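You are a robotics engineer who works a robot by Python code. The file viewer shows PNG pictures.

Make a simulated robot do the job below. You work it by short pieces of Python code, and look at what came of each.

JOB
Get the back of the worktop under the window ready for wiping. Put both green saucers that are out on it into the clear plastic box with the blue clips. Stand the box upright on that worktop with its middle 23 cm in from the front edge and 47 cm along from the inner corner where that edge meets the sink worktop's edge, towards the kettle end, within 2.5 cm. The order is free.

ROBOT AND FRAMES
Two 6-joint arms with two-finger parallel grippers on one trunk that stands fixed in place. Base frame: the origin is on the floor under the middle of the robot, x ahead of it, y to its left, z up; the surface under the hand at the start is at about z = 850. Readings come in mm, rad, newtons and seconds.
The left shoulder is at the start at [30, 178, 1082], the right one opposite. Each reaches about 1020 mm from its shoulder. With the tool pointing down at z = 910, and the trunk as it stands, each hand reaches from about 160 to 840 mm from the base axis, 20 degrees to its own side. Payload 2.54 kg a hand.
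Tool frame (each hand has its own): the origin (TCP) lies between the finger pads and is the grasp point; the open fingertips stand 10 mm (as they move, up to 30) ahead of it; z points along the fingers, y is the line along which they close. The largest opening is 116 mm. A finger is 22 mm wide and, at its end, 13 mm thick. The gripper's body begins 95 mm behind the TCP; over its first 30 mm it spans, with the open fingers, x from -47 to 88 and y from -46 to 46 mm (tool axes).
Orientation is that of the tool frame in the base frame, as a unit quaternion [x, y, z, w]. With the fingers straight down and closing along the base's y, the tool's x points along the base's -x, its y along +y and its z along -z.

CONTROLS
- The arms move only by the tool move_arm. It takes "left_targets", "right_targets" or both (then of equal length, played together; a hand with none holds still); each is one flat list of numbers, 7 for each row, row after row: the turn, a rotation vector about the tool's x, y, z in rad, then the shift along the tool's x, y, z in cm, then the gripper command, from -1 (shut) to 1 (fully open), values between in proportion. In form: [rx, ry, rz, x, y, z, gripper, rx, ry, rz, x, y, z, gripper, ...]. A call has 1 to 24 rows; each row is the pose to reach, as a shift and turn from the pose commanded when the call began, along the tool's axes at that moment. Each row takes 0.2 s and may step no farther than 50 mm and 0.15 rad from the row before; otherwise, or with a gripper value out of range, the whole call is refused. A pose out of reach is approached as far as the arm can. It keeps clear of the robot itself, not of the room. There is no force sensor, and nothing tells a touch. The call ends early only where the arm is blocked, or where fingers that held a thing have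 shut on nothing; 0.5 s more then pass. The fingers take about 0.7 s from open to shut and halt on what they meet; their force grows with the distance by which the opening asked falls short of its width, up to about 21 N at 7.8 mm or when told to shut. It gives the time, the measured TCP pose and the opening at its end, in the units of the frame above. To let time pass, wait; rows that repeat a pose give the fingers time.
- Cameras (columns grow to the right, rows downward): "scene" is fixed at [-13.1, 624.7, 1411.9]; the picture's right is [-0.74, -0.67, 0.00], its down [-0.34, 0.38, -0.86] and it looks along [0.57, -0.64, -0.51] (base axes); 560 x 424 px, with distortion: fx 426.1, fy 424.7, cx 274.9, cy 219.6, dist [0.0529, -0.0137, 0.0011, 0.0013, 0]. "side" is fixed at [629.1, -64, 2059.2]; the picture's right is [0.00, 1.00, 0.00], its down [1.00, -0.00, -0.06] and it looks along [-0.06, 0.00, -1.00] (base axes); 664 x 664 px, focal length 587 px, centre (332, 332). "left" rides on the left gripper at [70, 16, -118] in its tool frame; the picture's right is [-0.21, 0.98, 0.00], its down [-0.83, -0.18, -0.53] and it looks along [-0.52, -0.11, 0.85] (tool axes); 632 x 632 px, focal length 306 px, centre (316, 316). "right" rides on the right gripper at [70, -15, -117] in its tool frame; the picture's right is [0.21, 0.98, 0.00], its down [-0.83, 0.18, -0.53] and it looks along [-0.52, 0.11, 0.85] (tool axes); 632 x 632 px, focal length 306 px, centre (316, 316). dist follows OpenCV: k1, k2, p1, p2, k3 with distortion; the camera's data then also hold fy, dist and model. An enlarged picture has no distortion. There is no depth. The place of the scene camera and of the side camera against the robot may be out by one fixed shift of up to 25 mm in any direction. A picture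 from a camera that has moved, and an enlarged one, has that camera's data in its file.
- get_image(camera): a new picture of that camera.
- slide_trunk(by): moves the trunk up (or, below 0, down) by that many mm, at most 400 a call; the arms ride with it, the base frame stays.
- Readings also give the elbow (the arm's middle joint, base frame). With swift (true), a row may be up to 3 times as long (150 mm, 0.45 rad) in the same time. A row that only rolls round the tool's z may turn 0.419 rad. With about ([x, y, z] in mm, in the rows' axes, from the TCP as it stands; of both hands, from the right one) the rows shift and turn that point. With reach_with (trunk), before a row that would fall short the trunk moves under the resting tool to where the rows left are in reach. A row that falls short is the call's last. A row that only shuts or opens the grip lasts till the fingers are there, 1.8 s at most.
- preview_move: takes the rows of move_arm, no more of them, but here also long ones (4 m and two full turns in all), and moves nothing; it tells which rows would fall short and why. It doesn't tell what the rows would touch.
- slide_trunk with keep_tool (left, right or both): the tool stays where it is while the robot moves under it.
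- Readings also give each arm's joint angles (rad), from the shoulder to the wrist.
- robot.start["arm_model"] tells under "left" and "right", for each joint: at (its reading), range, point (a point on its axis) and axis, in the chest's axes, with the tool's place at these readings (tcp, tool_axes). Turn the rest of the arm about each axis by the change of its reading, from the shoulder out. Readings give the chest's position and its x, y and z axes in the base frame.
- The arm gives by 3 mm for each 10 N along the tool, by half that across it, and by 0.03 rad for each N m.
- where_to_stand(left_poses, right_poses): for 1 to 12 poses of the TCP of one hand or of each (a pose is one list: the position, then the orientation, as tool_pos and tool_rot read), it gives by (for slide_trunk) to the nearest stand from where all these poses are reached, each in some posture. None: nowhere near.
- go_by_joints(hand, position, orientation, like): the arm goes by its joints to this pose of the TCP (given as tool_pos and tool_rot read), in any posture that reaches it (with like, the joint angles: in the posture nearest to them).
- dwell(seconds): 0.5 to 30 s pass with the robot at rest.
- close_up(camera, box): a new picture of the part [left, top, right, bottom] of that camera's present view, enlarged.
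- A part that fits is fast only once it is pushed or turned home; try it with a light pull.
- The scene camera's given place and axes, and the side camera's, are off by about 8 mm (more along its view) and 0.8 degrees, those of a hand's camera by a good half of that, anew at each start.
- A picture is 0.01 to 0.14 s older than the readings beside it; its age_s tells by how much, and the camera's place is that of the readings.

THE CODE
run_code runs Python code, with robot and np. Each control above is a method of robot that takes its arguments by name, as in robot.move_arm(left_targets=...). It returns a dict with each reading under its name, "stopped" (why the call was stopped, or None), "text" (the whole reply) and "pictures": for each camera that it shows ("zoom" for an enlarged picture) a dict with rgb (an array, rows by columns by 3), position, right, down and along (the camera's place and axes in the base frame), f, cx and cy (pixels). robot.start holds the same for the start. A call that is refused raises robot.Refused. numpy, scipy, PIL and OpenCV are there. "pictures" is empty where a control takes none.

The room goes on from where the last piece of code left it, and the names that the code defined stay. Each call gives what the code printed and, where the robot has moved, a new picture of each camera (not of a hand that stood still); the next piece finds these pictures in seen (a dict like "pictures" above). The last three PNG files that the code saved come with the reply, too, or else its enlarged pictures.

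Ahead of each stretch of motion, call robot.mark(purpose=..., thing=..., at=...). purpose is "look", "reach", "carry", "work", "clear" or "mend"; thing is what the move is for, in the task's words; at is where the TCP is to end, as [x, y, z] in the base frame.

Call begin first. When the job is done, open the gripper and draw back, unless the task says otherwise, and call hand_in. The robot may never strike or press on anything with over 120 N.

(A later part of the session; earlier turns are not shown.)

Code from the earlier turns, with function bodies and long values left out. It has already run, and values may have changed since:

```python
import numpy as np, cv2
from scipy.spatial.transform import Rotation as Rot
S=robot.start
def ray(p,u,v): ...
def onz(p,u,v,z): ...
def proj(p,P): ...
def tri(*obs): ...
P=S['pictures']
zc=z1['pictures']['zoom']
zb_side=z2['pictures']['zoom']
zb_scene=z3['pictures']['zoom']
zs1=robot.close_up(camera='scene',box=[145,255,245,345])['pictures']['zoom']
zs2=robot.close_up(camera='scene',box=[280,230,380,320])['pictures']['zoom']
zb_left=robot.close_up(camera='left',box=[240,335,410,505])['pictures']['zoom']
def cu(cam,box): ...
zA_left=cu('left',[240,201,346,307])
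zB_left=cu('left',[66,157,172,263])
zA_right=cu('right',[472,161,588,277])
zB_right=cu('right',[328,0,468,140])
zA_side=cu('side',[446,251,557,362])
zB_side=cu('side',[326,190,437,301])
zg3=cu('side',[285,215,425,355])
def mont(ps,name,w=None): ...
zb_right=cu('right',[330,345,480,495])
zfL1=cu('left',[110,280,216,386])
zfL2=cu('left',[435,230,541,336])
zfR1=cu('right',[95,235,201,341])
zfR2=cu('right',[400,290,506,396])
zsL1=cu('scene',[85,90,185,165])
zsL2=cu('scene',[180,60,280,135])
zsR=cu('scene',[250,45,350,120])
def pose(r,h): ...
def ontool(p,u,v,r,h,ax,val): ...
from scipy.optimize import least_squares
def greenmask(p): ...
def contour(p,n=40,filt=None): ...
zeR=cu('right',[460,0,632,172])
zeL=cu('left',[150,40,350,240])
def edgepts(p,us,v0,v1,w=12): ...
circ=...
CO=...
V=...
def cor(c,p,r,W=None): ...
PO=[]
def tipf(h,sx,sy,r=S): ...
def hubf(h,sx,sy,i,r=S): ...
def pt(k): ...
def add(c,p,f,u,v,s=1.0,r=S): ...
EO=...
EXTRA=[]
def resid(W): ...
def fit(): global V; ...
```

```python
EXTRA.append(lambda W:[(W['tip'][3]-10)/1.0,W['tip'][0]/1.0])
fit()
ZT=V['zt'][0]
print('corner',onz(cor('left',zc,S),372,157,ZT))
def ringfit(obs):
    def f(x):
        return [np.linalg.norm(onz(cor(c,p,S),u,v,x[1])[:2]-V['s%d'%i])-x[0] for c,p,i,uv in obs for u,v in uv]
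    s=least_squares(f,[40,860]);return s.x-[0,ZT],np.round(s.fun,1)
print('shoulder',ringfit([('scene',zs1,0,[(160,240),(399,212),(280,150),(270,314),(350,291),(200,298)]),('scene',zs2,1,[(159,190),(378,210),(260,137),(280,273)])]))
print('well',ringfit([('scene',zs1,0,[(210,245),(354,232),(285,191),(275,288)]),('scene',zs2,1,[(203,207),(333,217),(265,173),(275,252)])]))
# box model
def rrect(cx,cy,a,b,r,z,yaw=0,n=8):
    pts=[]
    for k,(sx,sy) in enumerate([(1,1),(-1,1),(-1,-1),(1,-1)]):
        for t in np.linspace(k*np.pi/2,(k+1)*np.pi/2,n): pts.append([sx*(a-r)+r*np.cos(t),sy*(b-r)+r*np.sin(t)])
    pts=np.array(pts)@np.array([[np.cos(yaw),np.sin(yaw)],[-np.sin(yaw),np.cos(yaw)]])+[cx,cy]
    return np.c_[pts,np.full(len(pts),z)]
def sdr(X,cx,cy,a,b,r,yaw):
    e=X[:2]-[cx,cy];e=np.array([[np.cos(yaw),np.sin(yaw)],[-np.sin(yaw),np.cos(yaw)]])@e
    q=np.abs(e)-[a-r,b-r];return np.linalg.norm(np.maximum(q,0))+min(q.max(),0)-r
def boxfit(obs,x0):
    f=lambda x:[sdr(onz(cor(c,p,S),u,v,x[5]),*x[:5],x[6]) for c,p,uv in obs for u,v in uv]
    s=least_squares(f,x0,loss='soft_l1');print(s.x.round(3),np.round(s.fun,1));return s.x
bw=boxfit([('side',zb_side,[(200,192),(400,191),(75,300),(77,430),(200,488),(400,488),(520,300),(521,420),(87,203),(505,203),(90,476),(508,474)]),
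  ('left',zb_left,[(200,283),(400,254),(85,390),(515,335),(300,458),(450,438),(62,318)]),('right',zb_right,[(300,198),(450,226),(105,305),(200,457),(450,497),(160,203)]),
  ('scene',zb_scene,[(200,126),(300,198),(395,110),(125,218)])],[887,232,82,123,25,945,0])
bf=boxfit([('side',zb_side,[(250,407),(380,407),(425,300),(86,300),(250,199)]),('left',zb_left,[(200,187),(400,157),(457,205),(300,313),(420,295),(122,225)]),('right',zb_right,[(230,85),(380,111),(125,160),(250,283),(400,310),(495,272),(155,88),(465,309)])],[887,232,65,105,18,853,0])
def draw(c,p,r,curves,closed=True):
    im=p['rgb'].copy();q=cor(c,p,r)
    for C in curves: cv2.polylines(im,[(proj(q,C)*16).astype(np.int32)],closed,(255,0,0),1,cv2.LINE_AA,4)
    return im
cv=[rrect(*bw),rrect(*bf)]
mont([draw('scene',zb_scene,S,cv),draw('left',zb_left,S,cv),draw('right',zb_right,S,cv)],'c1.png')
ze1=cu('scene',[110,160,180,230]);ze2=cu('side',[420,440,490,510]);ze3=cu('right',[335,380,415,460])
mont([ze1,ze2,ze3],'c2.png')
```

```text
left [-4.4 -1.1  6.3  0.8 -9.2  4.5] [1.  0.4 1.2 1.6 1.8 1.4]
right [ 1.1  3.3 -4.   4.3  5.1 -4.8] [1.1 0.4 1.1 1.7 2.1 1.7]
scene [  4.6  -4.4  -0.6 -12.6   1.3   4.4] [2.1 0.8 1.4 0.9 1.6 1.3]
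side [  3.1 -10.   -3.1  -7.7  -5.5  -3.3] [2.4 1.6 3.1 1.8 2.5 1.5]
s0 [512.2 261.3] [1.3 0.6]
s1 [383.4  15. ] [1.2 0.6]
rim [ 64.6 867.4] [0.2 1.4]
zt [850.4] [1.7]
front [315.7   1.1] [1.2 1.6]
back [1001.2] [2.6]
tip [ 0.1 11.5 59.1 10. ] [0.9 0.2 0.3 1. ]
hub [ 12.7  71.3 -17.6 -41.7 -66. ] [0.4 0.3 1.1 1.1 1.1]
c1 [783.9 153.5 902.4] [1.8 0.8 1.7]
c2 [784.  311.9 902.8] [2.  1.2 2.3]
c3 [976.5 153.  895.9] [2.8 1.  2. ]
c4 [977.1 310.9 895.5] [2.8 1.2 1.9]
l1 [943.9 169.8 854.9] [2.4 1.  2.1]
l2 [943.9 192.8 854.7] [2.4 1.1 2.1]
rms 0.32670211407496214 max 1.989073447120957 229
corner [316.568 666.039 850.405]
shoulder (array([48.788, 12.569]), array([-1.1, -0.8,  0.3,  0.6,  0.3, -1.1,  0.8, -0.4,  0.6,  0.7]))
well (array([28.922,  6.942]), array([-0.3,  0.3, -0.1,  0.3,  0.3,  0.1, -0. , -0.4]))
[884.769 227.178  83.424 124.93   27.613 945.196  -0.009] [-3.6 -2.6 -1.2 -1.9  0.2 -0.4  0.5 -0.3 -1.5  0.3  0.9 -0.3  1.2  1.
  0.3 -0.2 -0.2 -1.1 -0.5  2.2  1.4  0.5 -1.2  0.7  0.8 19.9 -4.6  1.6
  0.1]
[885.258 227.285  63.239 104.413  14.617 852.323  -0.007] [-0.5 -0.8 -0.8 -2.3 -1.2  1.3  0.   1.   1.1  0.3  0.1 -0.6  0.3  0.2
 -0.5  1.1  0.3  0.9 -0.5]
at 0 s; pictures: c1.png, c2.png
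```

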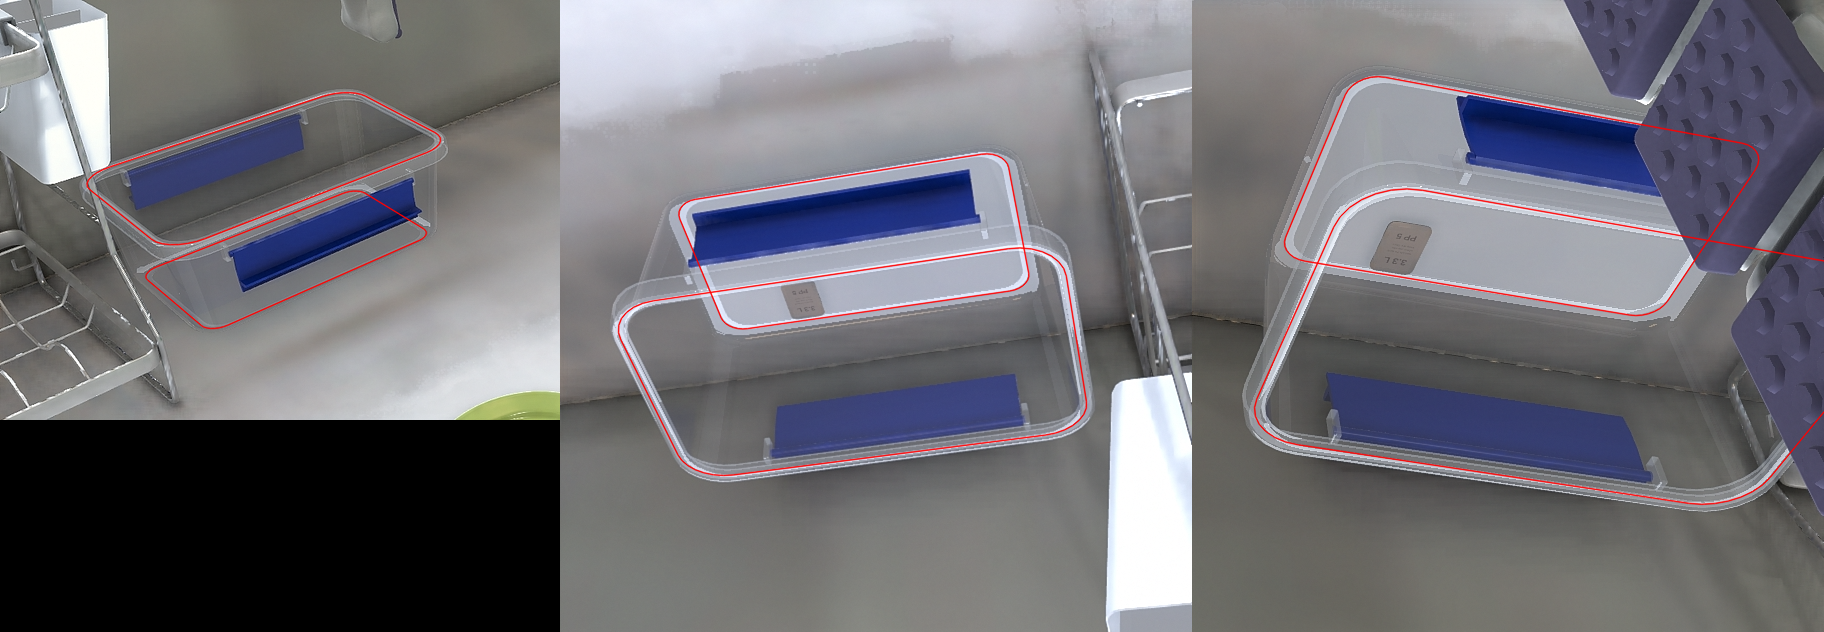

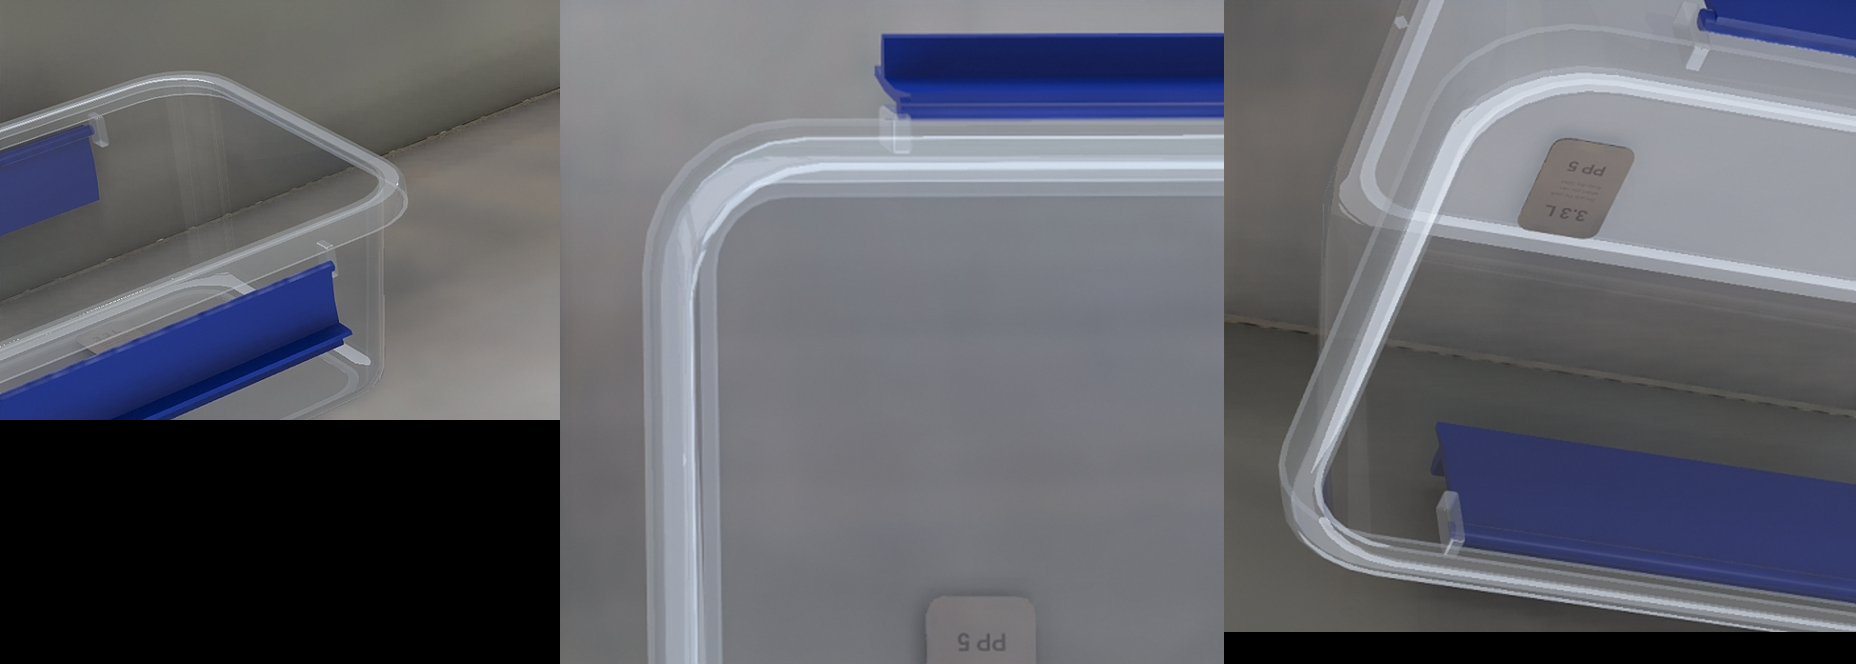

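```python
from scipy.spatial.transform import Slerp
from scipy.interpolate import PchipInterpolator
D=np.diag([-1.,1,-1]); rad=np.radians
def Rx(a): return Rot.from_euler('x',a,degrees=True).as_matrix()
def Ry(a): return Rot.from_euler('y',a,degrees=True).as_matrix()
def Rz(a): return Rot.from_euler('z',a,degrees=True).as_matrix()
def RL(th): return Rx(-(90-th))@D
def RR(th): return Rx(90-th)@D
RB=Rx(8)@Ry(-45)@D
print(RL(50),RB)
last=S; G={'left':116.,'right':116.}
def gc(g): return float(np.clip(g/58-1,-1,1))
def rows(h,path):
    t,R=pose(last,h);out=[]
    for p,Q,g in path: out+=list(Rot.from_matrix(R.T@Q).as_rotvec())+list(R.T@(np.array(p)-t)/10)+[gc(g)]
    return [float(x) for x in out]
def spline(h,keys,n,ease=True):
    # keys: (s,pos,R,gap), s in (0,1]; starts from the present pose
    t,R=pose(last,h);K=[(0,t,R,G[h])]+list(keys);s=[k[0] for k in K]
    fp=PchipInterpolator(s,np.array([k[1] for k in K],float));fr=Slerp(s,Rot.from_matrix([k[2] for k in K]))
    u=np.arange(1,n+1)/n
    if ease: u=u*u*(3-2*u)
    return [(fp(x),fr(x).as_matrix(),float(np.interp(x,s,[k[3] for k in K]))) for x in u]
def steps(h,path):
    t,R=pose(last,h);ps=[t]+[p[0] for p in path];Rs=[R]+[p[1] for p in path]
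    return round(max(np.linalg.norm(np.diff(ps,axis=0),axis=1)),1),round(max(Rot.from_matrix(a.T@b).magnitude() for a,b in zip(Rs,Rs[1:])),3)
def go(left=None,right=None,preview=False):
    global last
    kw={}
    for h,p in(('left',left),('right',right)):
        if p: kw[h+'_targets']=rows(h,p);print(h,'max step',steps(h,p))
    if preview: print(robot.preview_move(**kw)['text']);return
    r=robot.move_arm(**kw);last=r
    for h,p in(('left',left),('right',right)):
        if p:
            G[h]=p[-1][2];t,R=pose(r,h);print(h,t,'err',t-p[-1][0],'rot err',Rot.from_matrix(R@p[-1][1].T).as_rotvec(),'gap',r[h+'_finger_gap'],'q',r[h+'_joint angles'])
    print('t',r['t'],'stopped',r['stopped'],'chest',r['chest position'],list(r['pictures']));return r
boxT=np.array([872,99,943.])+31*RB[:,2]
preB=boxT-95*RB[:,2]; preA=np.array([512.2,357,912.])
pl=spline('left',[(1,preA,RL(50),30)],14); pr=spline('right',[(1,preB,RB,46)],14)
go(pl+[(np.array([512,329.6,882]),RL(50),14)],pr+[(boxT,RB,46)],preview=True)
q=lambda R:list(Rot.from_matrix(R).as_quat())
print(robot.where_to_stand(left_poses=[[512,330,882]+q(RL(50)),[545,260,1080]+q(RL(60)),[545,225,890]+q(RL(62))],right_poses=[list(boxT)+q(RB),list(boxT+[-340,-31,0])+q(RB),[383,-53,882]+q(RR(50))])['text'])
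```

```text
[[-1.     0.     0.   ]
 [ 0.     0.766 -0.643]
 [ 0.    -0.643 -0.766]] [[-0.707  0.     0.707]
 [ 0.098  0.99   0.098]
 [-0.7    0.139 -0.7  ]]
left max step (np.float64(40.6), 0.075)
right max step (np.float64(95.0), 0.085)
every row is in reach
by: 0.0
at 0 s; pictures: scene, side
```

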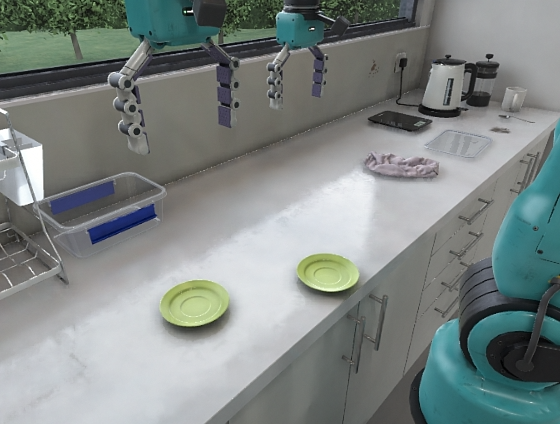

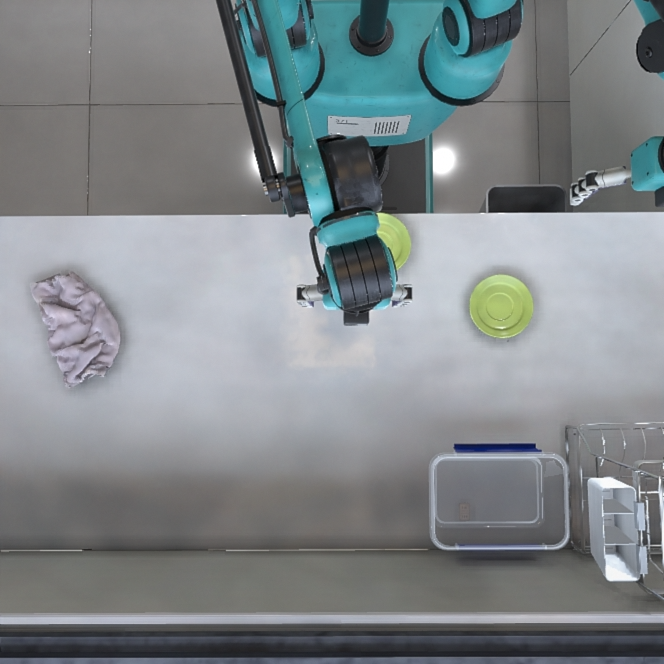

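```python
robot.mark(purpose='reach',thing='green saucer (left hand) and clear plastic box with the blue clips (right hand)',at=[512,330,882])
r1=go(pl,pr)
L1=robot.get_image(camera='left')['pictures']['left']; R1=robot.get_image(camera='right')['pictures']['right']
zL1=cu('left',[230,170,410,350]); zR1=cu('right',[220,160,420,360]); zS1=cu('scene',[90,240,240,354])
mont([zL1,zR1,zS1],'c1.png')
```

```text
left max step (np.float64(37.8), 0.075)
right max step (np.float64(40.9), 0.085)
left [512.2 356.5 912.6] err [ 0.  -0.5  0.6] rot err [-0.004  0.001 -0.003] gap 31.3 q [0.611, 0.787, 0.0, 2.344, 0.604, 1.95, -0.494]
right [826.2  91.5 987.9] err [-0.545 -1.202  0.086] rot err [ 0.001 -0.001  0.002] gap 47.2 q [-0.375, 0.876, 0.0, 2.028, -0.237, 0.801, 0.531]
t 4.2 stopped None chest [4.2, 2.2, 1081.6] []
at 4 s; pictures: scene, right, left, side, c1.png
```

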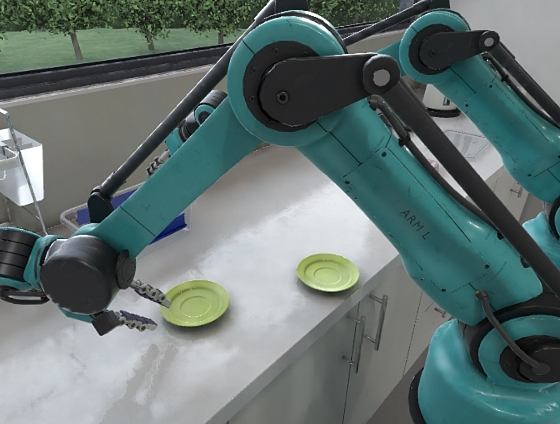

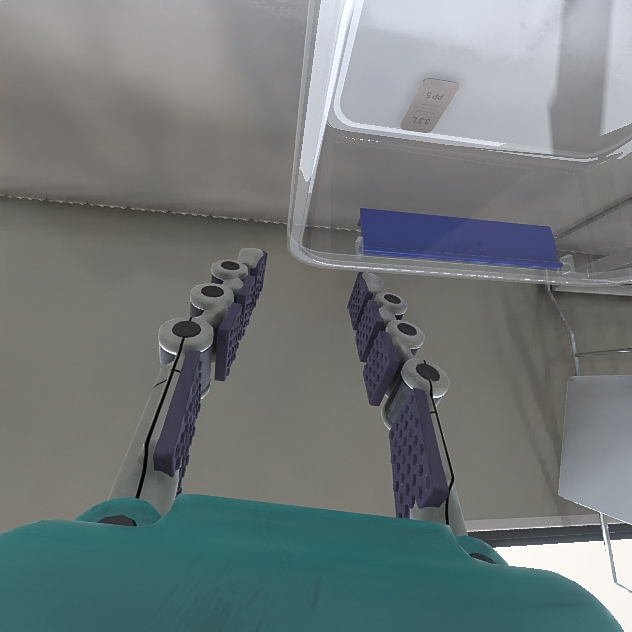

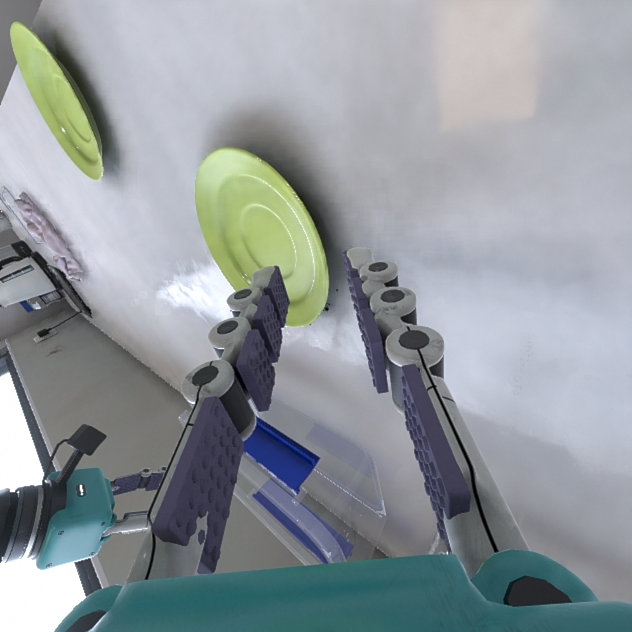

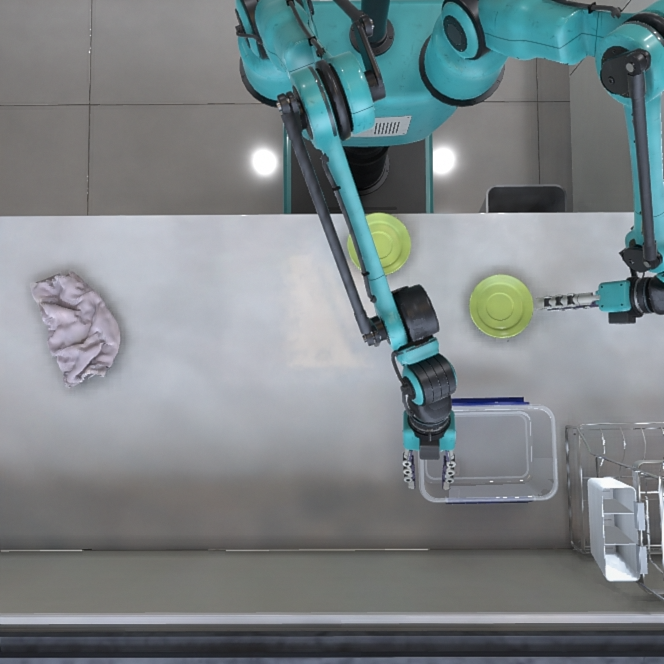

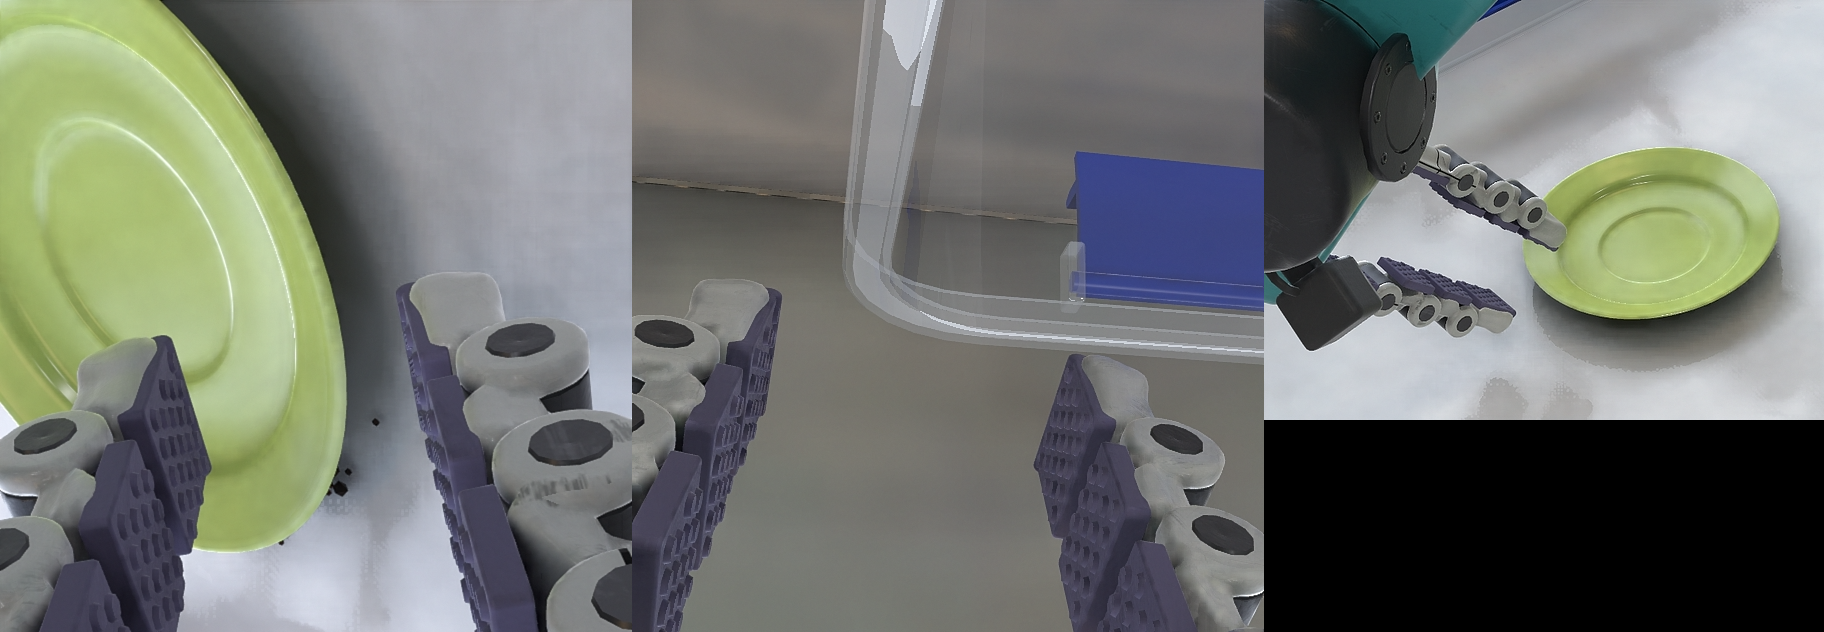

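```python
zb2_side=cu('side',[390,370,570,550]); zb2_left=cu('left',[100,330,400,630]); zb2_scene=cu('scene',[45,130,215,260])
zA2=cu('left',[165,140,365,340]); zB2=cu('left',[0,10,180,190]); zS1b=cu('scene',[100,270,194,341]); zT1=cu('side',[490,250,601,361]); zB2s=cu('side',[326,190,437,301])
mont([zb2_side,zb2_left,zb2_scene],'c1.png')
cir=lambda c,r,z:np.array([[c[0]+r*np.cos(t),c[1]+r*np.sin(t),z] for t in np.linspace(0,2*np.pi,60)])
mont([draw('left',zA2,r1,[cir(V['s0'],*V['rim'])]),zS1b,zT1],'c2.png')
```

```text
at 4 s; pictures: c1.png, c2.png
```

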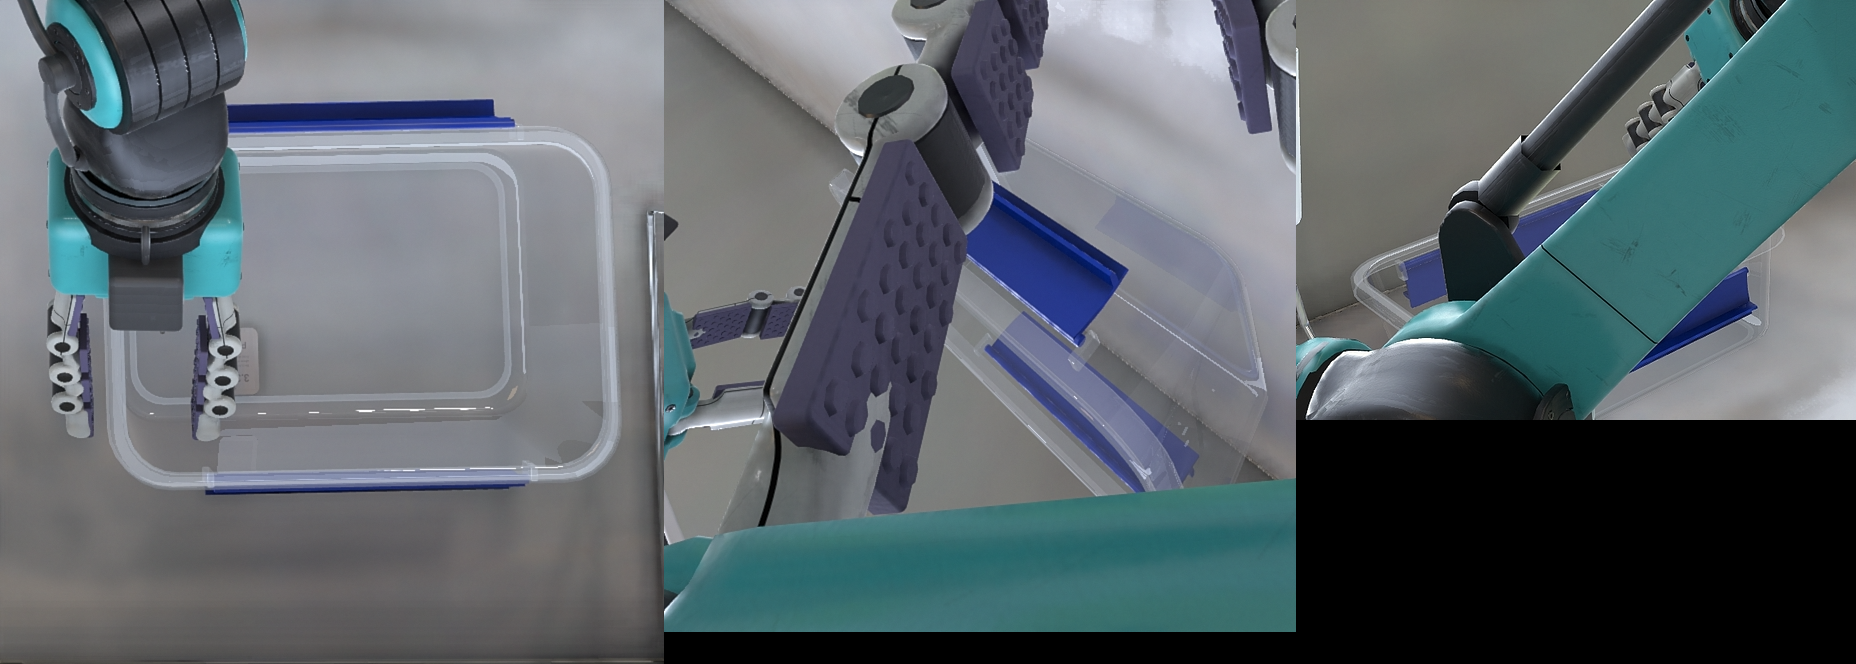

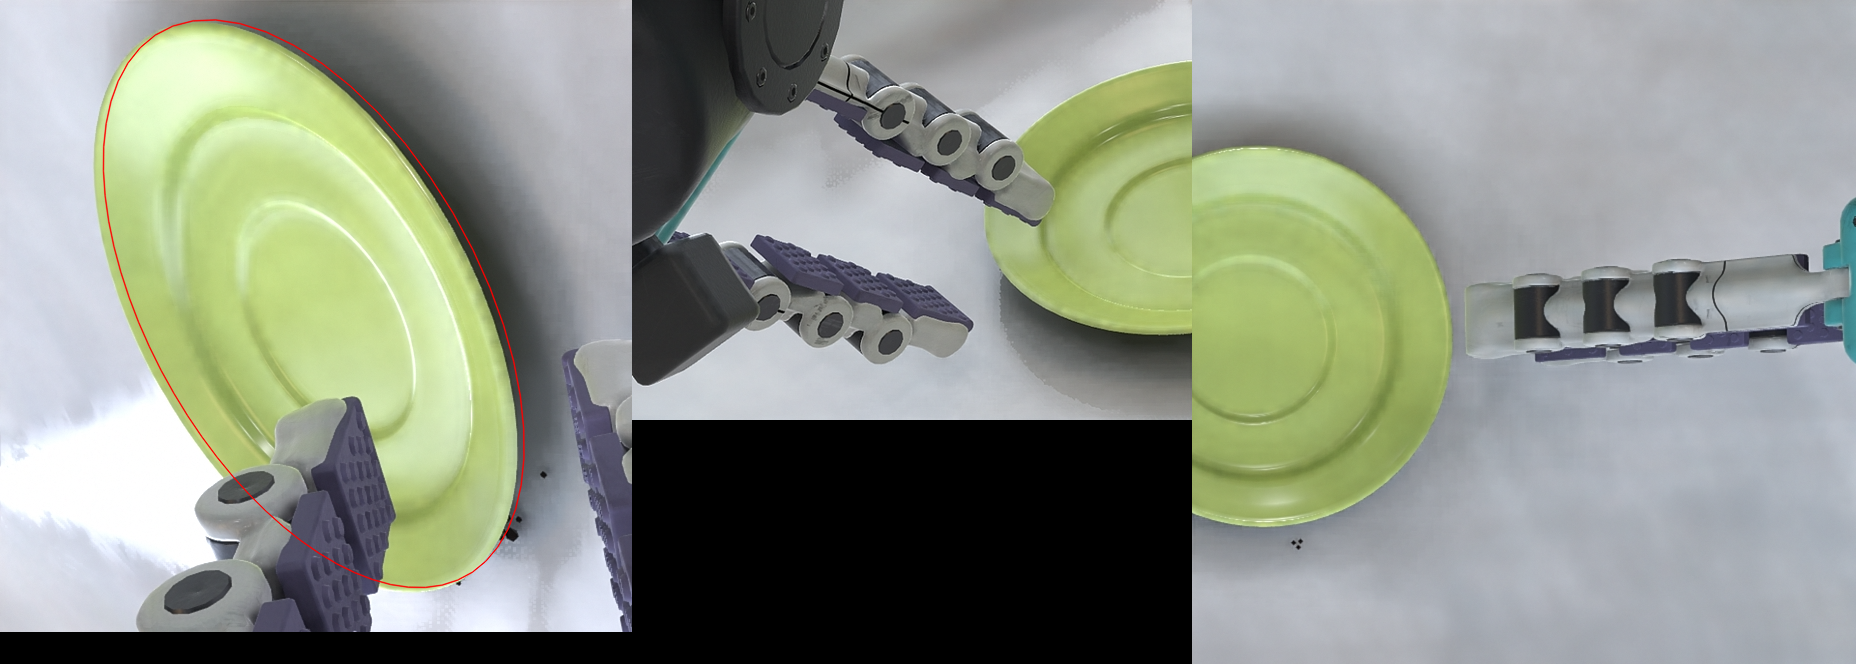

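```python
V['f1L']=np.array([29.,15]);V['f1R']=np.array([37.,15])
def hubg(h,sx,sy,i,r,k):
    t,R=pose(r,h);return lambda W:t+R@np.array([W['tip'][0]+sx*W['hub'][0],sy*W[k][0],W['hub'][1+i]+W[k][1]])
for c,p,sx,sy,i,u,v in [('left',zL1,1,-1,1,45,435),('left',zL1,1,1,1,520,339),('left',zL1,1,1,2,570,441),('left',zA2,1,-1,2,197,591),('left',L1,1,-1,3,205,375),('left',L1,1,1,3,414,339),
  ('scene',zS1b,1,-1,1,372,168),('scene',zS1b,1,-1,2,317,143),('scene',zS1b,1,-1,3,261,117),('scene',zS1b,1,1,1,259,344),('scene',zS1b,1,1,2,198,325),('scene',zS1b,1,1,3,135,306)]:
    add(c,p,hubg('left',sx,sy,i,r1,'f1L'),u,v,0.5,r1)
for c,p,sx,sy,i,u,v in [('right',zR1,1,-1,1,32,331),('right',zR1,1,1,1,545,438),('right',zR1,1,1,2,590,534),('right',R1,1,-1,3,186,329),('right',R1,1,1,3,427,372),
  ('side',zb2_side,-1,-1,1,67,408),('side',zb2_side,-1,-1,2,65,378),('side',zb2_side,-1,-1,3,63,346),('side',zb2_side,-1,1,1,220,410),('side',zb2_side,-1,1,2,222,380),('side',zb2_side,-1,1,3,224,348)]:
    add(c,p,hubg('right',sx,sy,i,r1,'f1R'),u,v,0.7,r1)
CO.append(('left',zA2,r1,0,contour(zA2,80,lambda c:~((c[:,0]>215)&(c[:,0]<402)&(c[:,1]>390)))))
CO.append(('left',zB2,r1,1,contour(zB2,15)))
fit()
ZT=V['zt'][0]
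print('corner',onz(cor('left',zc,S),372,157,ZT))
print('crumb',tri((cor('left',zA2,r1),512,532),(cor('side',zA_side,S),369,539),(cor('right',zA_right,S),185,572)))
for u,v in [(396,290),(420,273),(480,273),(498,283),(503,320)]: print('lower tip',ontool(cor('left',zL1,r1),u,v,r1,'left',0,11.))
for u,v in [(341,326),(332,340),(318,355),(308,358),(298,353),(282,341)]: print('lower tip scene',ontool(cor('scene',zS1b,r1),u,v,r1,'left',0,11.))
q_=cor('side',zb2_side,r1)
for n,u,v in [('far',250,476),('far',480,469),('near',260,146),('near',500,140),('-y',113,330),('-y',115,420),('+y',603,220),('+y',609,400)]: print(n,onz(q_,u,v,945))
for u,v in [(313,30),(303,130),(296,220),(420,272),(520,278)]: print('R',onz(cor('right',R1,r1),u,v,945))
print('label',tri((cor('right',R1,r1),428,132),(q_,260,394)))
```

```text
left [-3.7 -0.   5.6  1.2 -9.2  4.7] [1.1 0.3 0.7 0.8 0.8 1. ]
right [ 1.3  3.  -4.1  1.3  6.2 -5.3] [1.1 0.3 0.7 1.1 1.3 1.3]
scene [  3.5  -4.2  -0.7 -12.6   0.3   4.9] [1.4 0.6 1.  0.7 1.  0.8]
side [  4.1 -12.   -4.1  -5.   -3.9  -2.5] [2.1 1.2 1.5 1.3 1.8 0.9]
s0 [511.3 262.1] [1.  0.4]
s1 [382.6  16.2] [1.1 0.4]
rim [ 64.5 868.6] [0.1 0.4]
zt [851.6] [1.1]
front [315.1   0.5] [1.2 1.2]
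back [999.6] [1.4]
tip [ 0.4 11.5 59.2  9.9] [1.  0.2 0.3 0.5]
hub [ 12.8  71.3 -17.7 -42.  -66.4] [0.3 0.2 0.6 0.6 0.6]
c1 [782.7 154.4 903.4] [1.3 0.7 1.1]
c2 [782.7 312.8 903.9] [1.5 0.9 1.9]
c3 [975.2 153.9 896.8] [2.1 0.8 1.5]
c4 [975.9 311.7 896.6] [2.  0.8 1.4]
l1 [942.4 170.8 856. ] [1.6 0.8 1.6]
l2 [942.3 193.8 855.8] [1.6 0.8 1.6]
f1L [28.9 19.6] [0.2 0.5]
f1R [37.  18.4] [0.3 0.7]
rms 1.0984447450009354 max 15.432164048502502 691
corner [315.865 666.617 851.568]
crumb (array([580.832, 284.325, 837.117]), [np.float64(4.787324756580772), np.float64(1.6697017244899057), np.float64(5.5044220573611975)])
lower tip [11.    15.454 29.434]
lower tip [11.    19.198 33.815]
lower tip [11.    27.028 29.191]
lower tip [11.    28.757 24.444]
lower tip [11.    27.559 12.577]
lower tip scene [11.    16.772 29.715]
lower tip scene [11.    21.423 29.702]
lower tip scene [11.    26.784 28.081]
lower tip scene [11.    28.486 25.12 ]
lower tip scene [11.    28.001 20.322]
lower tip scene [11.    26.162 11.831]
far [879.205 151.42  945.   ]
far [876.169 267.335 945.   ]
near [713.794 159.439 945.   ]
near [711.315 281.465 945.   ]
-y [806.094  83.385 945.   ]
-y [851.073  83.767 945.   ]
+y [751.913 332.661 945.   ]
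+y [842.089 333.209 945.   ]
R [742.179  80.834 945.   ]
R [769.936  81.735 945.   ]
R [823.783  84.439 945.   ]
R [876.483 175.244 945.   ]
R [873.287 250.086 945.   ]
label (array([856.326, 176.981, 848.925]), [np.float64(0.4260919330690795), np.float64(0.42609193306932985)])
at 4 s; pictures: none, as the robot has not moved
```

```python
TIP=29.5
def tcp_from_lowtip(h,tip,R,gap):
    sg=1 if h=='left' else -1
    return np.array(tip,float)-TIP*R[:,2]-sg*(gap/2)*R[:,1]
sA=V['s0'].copy(); sB=V['s1'].copy()
pl=[(tcp_from_lowtip('left',[sA[0],sA[1]+r,z],RL(50),g+1.3),RL(50),g) for r,z,g in [(83,875,25),(75,867,19),(67,861.5,14),(61,859.2,14),(57.5,858.5,14)]]
RB=Rz(1.3)@Rx(8)@Ry(-22)@D
cross=np.array([791,82,945.]); boxT=cross+(48-TIP)*RB[:,2]
Rm=Rz(0.6)@Rx(8)@Ry(-34)@D
pr=spline('right',[(0.5,np.array([808,83,962.]),Rm,44),(1,boxT,RB,40)],5)
print(boxT)
robot.mark(purpose='reach',thing='green saucer (left hand) and clear plastic box with the blue clips (right hand)',at=[float(x) for x in pl[-1][0]])
r2=go(pl,pr)
zL2=cu('left',[250,210,390,350]); zR2=cu('right',[220,200,420,400]); zS2=cu('scene',[125,275,219,346])
mont([zL2,zR2,zS2],'c1.png')
```

```text
[797.874  84.544 928.014]
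left max step (np.float64(11.4), 0.005)
right max step (np.float64(19.3), 0.12)
left [510.8 333.  887.2] err [-0.506  0.28   1.184] rot err [ 0.002 -0.006  0.   ] gap 14.3 q [0.579, 0.805, 0.0, 2.431, 0.613, 1.922, -0.469]
right [798.1  85.7 926.7] err [ 0.226  1.156 -1.314] rot err [-0.002 -0.005  0.002] gap 40.1 q [-0.328, 1.025, 0.0, 1.909, 0.009, 1.159, 0.33]
t 5.8 stopped None chest [4.2, 2.0, 1081.6] []
at 6 s; pictures: scene, right, left, side, c1.png
```

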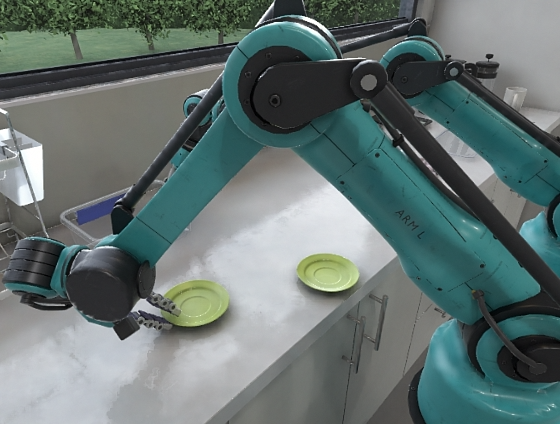

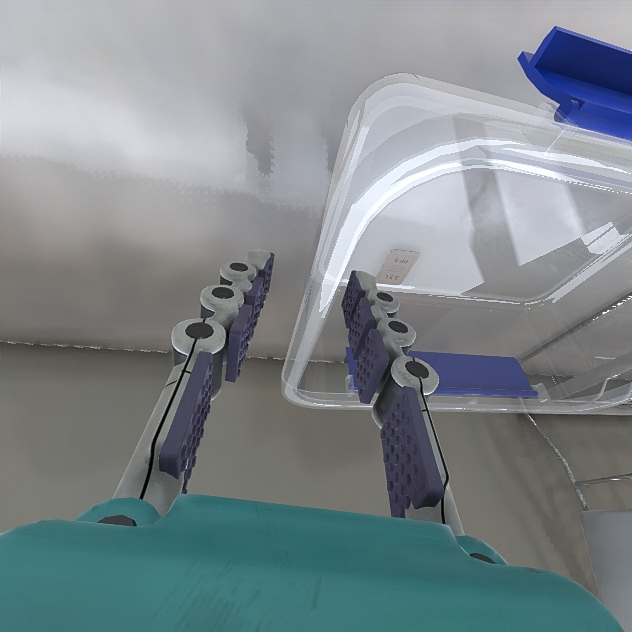

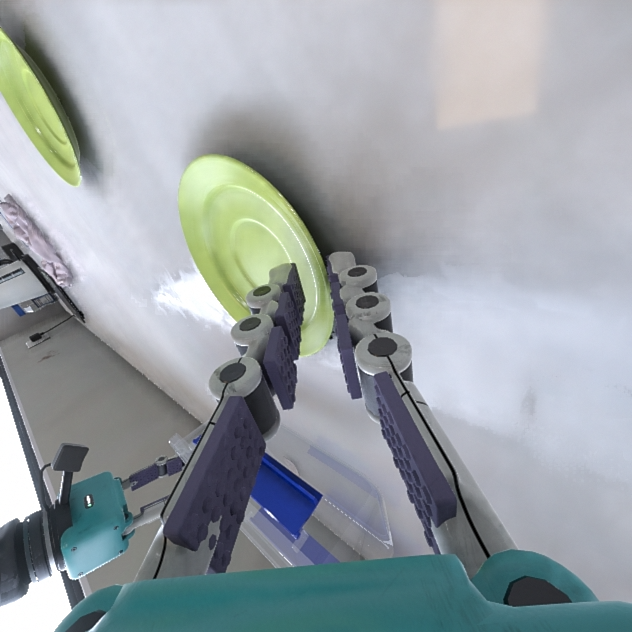

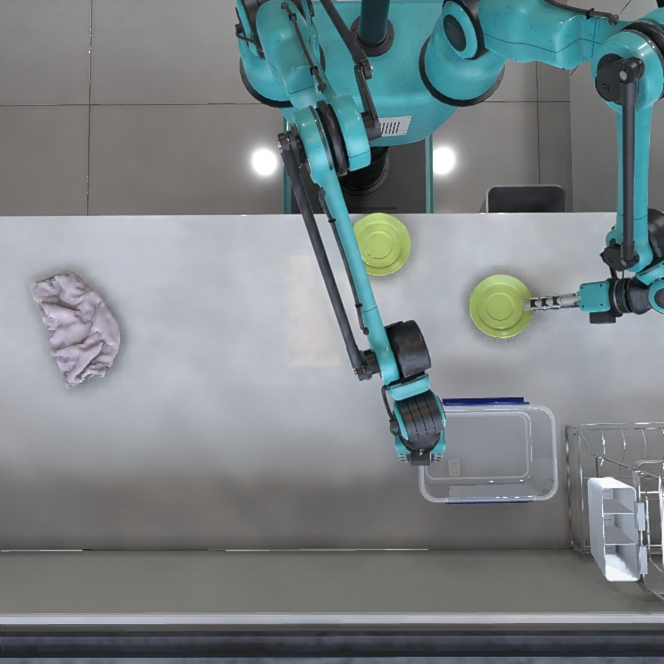

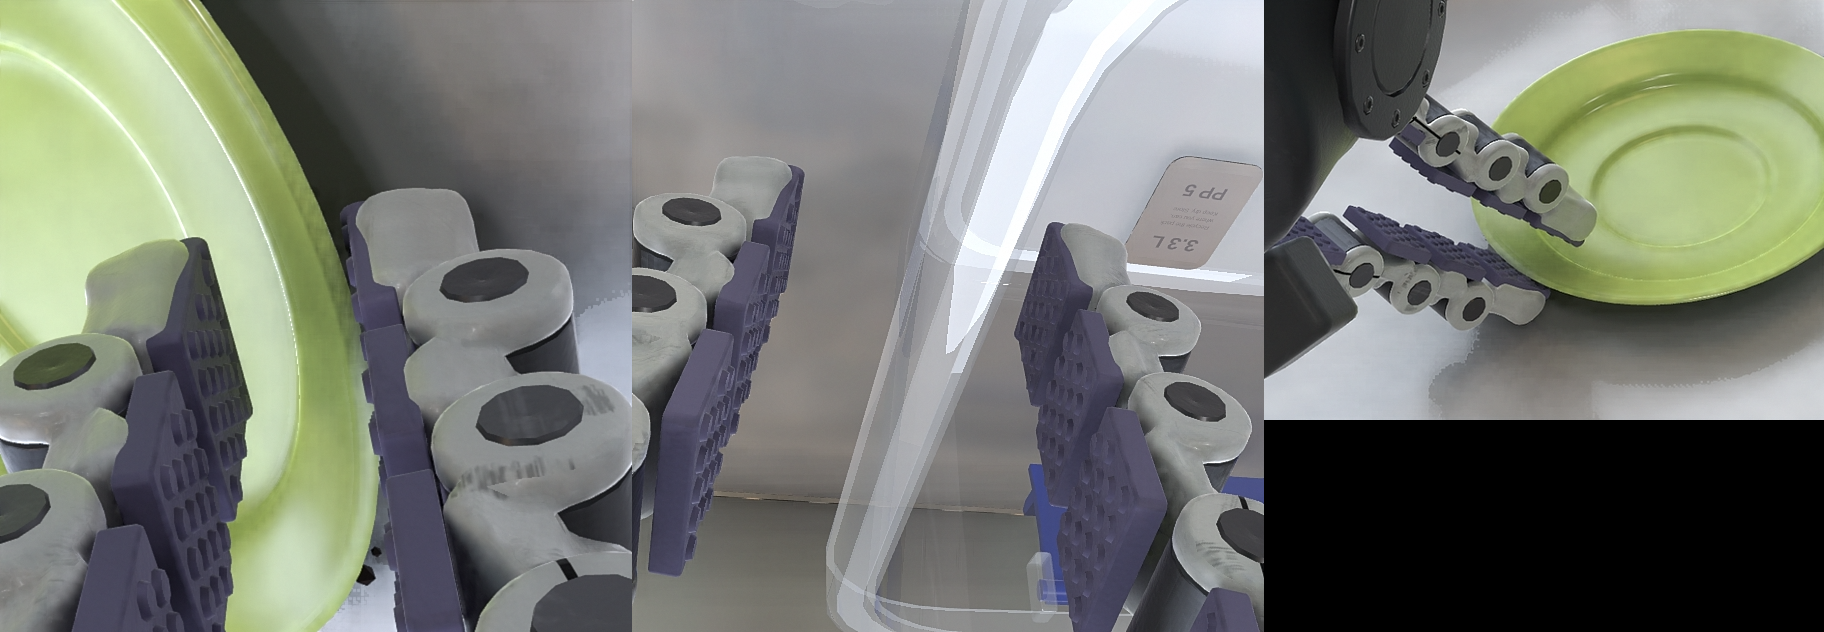

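```python
zA3=cu('left',[150,145,370,365])
def fitflat(c,p,r,uv,x0):
    q=cor(c,p,r);o=q['position']
    d=np.outer((uv[:,0]-q['cx'])/q['f'],q['right'])+np.outer((uv[:,1]-q['cy'])/q['f'],q['down'])+q['along'];d/=np.linalg.norm(d,axis=1)[:,None]
    def f(x):
        X=o+d*((x[2]-o[2])/d[:,2])[:,None];e=X[:,:2]-x[:2];n=np.linalg.norm(e,axis=1);k=((e/n[:,None])*d[:,:2]).sum(1)/d[:,2]
        return n-63-1.5*np.sqrt(1+k*k)
    s=least_squares(f,x0,loss='cauchy',f_scale=0.5);return s.x,np.median(np.abs(s.fun))
c3,e=fitflat('left',zA3,r2,contour(zA3,100),[*sA,868.6]);print(c3,e)
t,R=pose(r2,'left');print('rim edge centre in tool',R.T@(c3+[0,63,0]-t))
print('pad tip',t+R@[0,7.15,29.6],'heel',t+R@[0,18.6,28.3])
zz=cu('scene',[150,310,190,340]); a=zz['rgb'].astype(float); a=np.clip((a/255)**0.6*255,0,255)
mont([a,draw('left',zA3,r2,[cir(c3,64.5,c3[2])])],'c1.png')
```

```text
[510.802 261.207 869.05 ] 2.2808883063745786
rim edge centre in tool [ 0.114  4.889 19.566]
pad tip [510.975 319.509 859.901] heel [511.013 329.129 853.557]
at 6 s; pictures: c1.png
```

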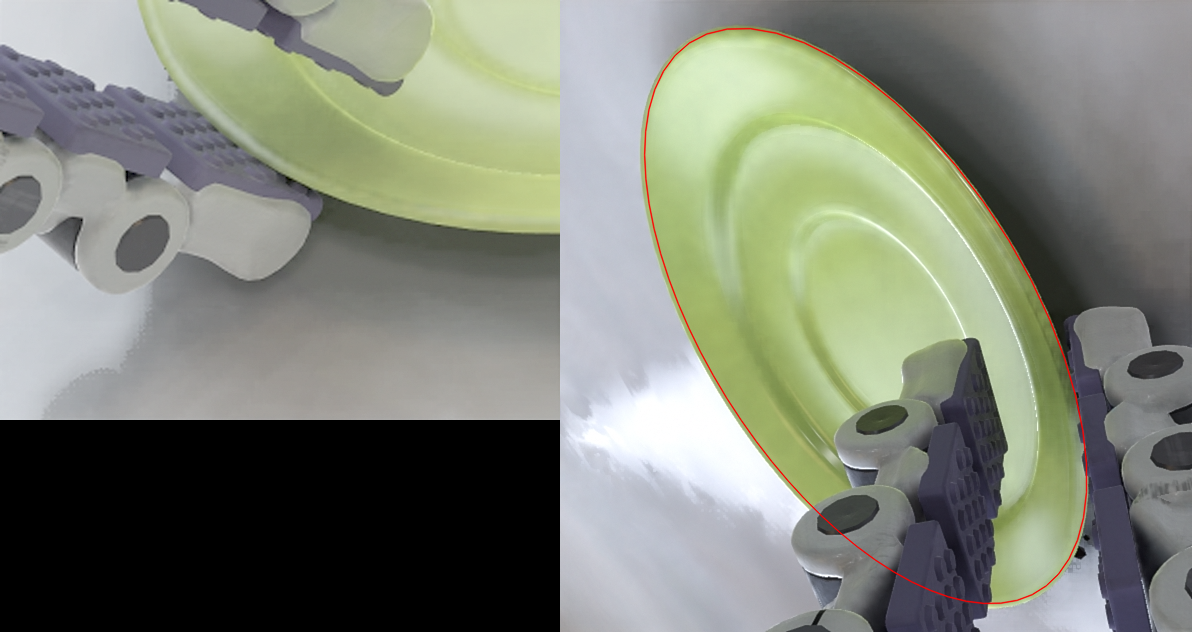

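```python
t,R=pose(r2,'left');tr,Rr=pose(r2,'right')
p=t+[0,-1.3,-2.0]
r3=go([(p,R,14),(p,R,0)],[(tr,Rr,0),(tr,Rr,0)])
zL3=cu('left',[150,145,390,385]); zR3=cu('right',[220,200,420,400]); zS3=cu('scene',[125,260,245,350])
mont([zL3,zR3,zS3],'c1.png')
```

```text
left max step (np.float64(2.4), 0.0)
right max step (np.float64(0.0), 0.0)
left [510.5 331.1 885.4] err [-0.3 -0.6  0.2] rot err [-0.009  0.003  0.001] gap 6.1 q [0.578, 0.812, 0.0, 2.438, 0.62, 1.925, -0.464]
right [798.4  86.  926.7] err [0.3 0.3 0. ] rot err [-0.006  0.004 -0.003] gap 9.1 q [-0.33, 1.026, 0.0, 1.906, 0.005, 1.161, 0.332]
t 6.6 stopped None chest [4.2, 2.0, 1081.6] []
at 7 s; pictures: scene, right, left, side, c1.png
```

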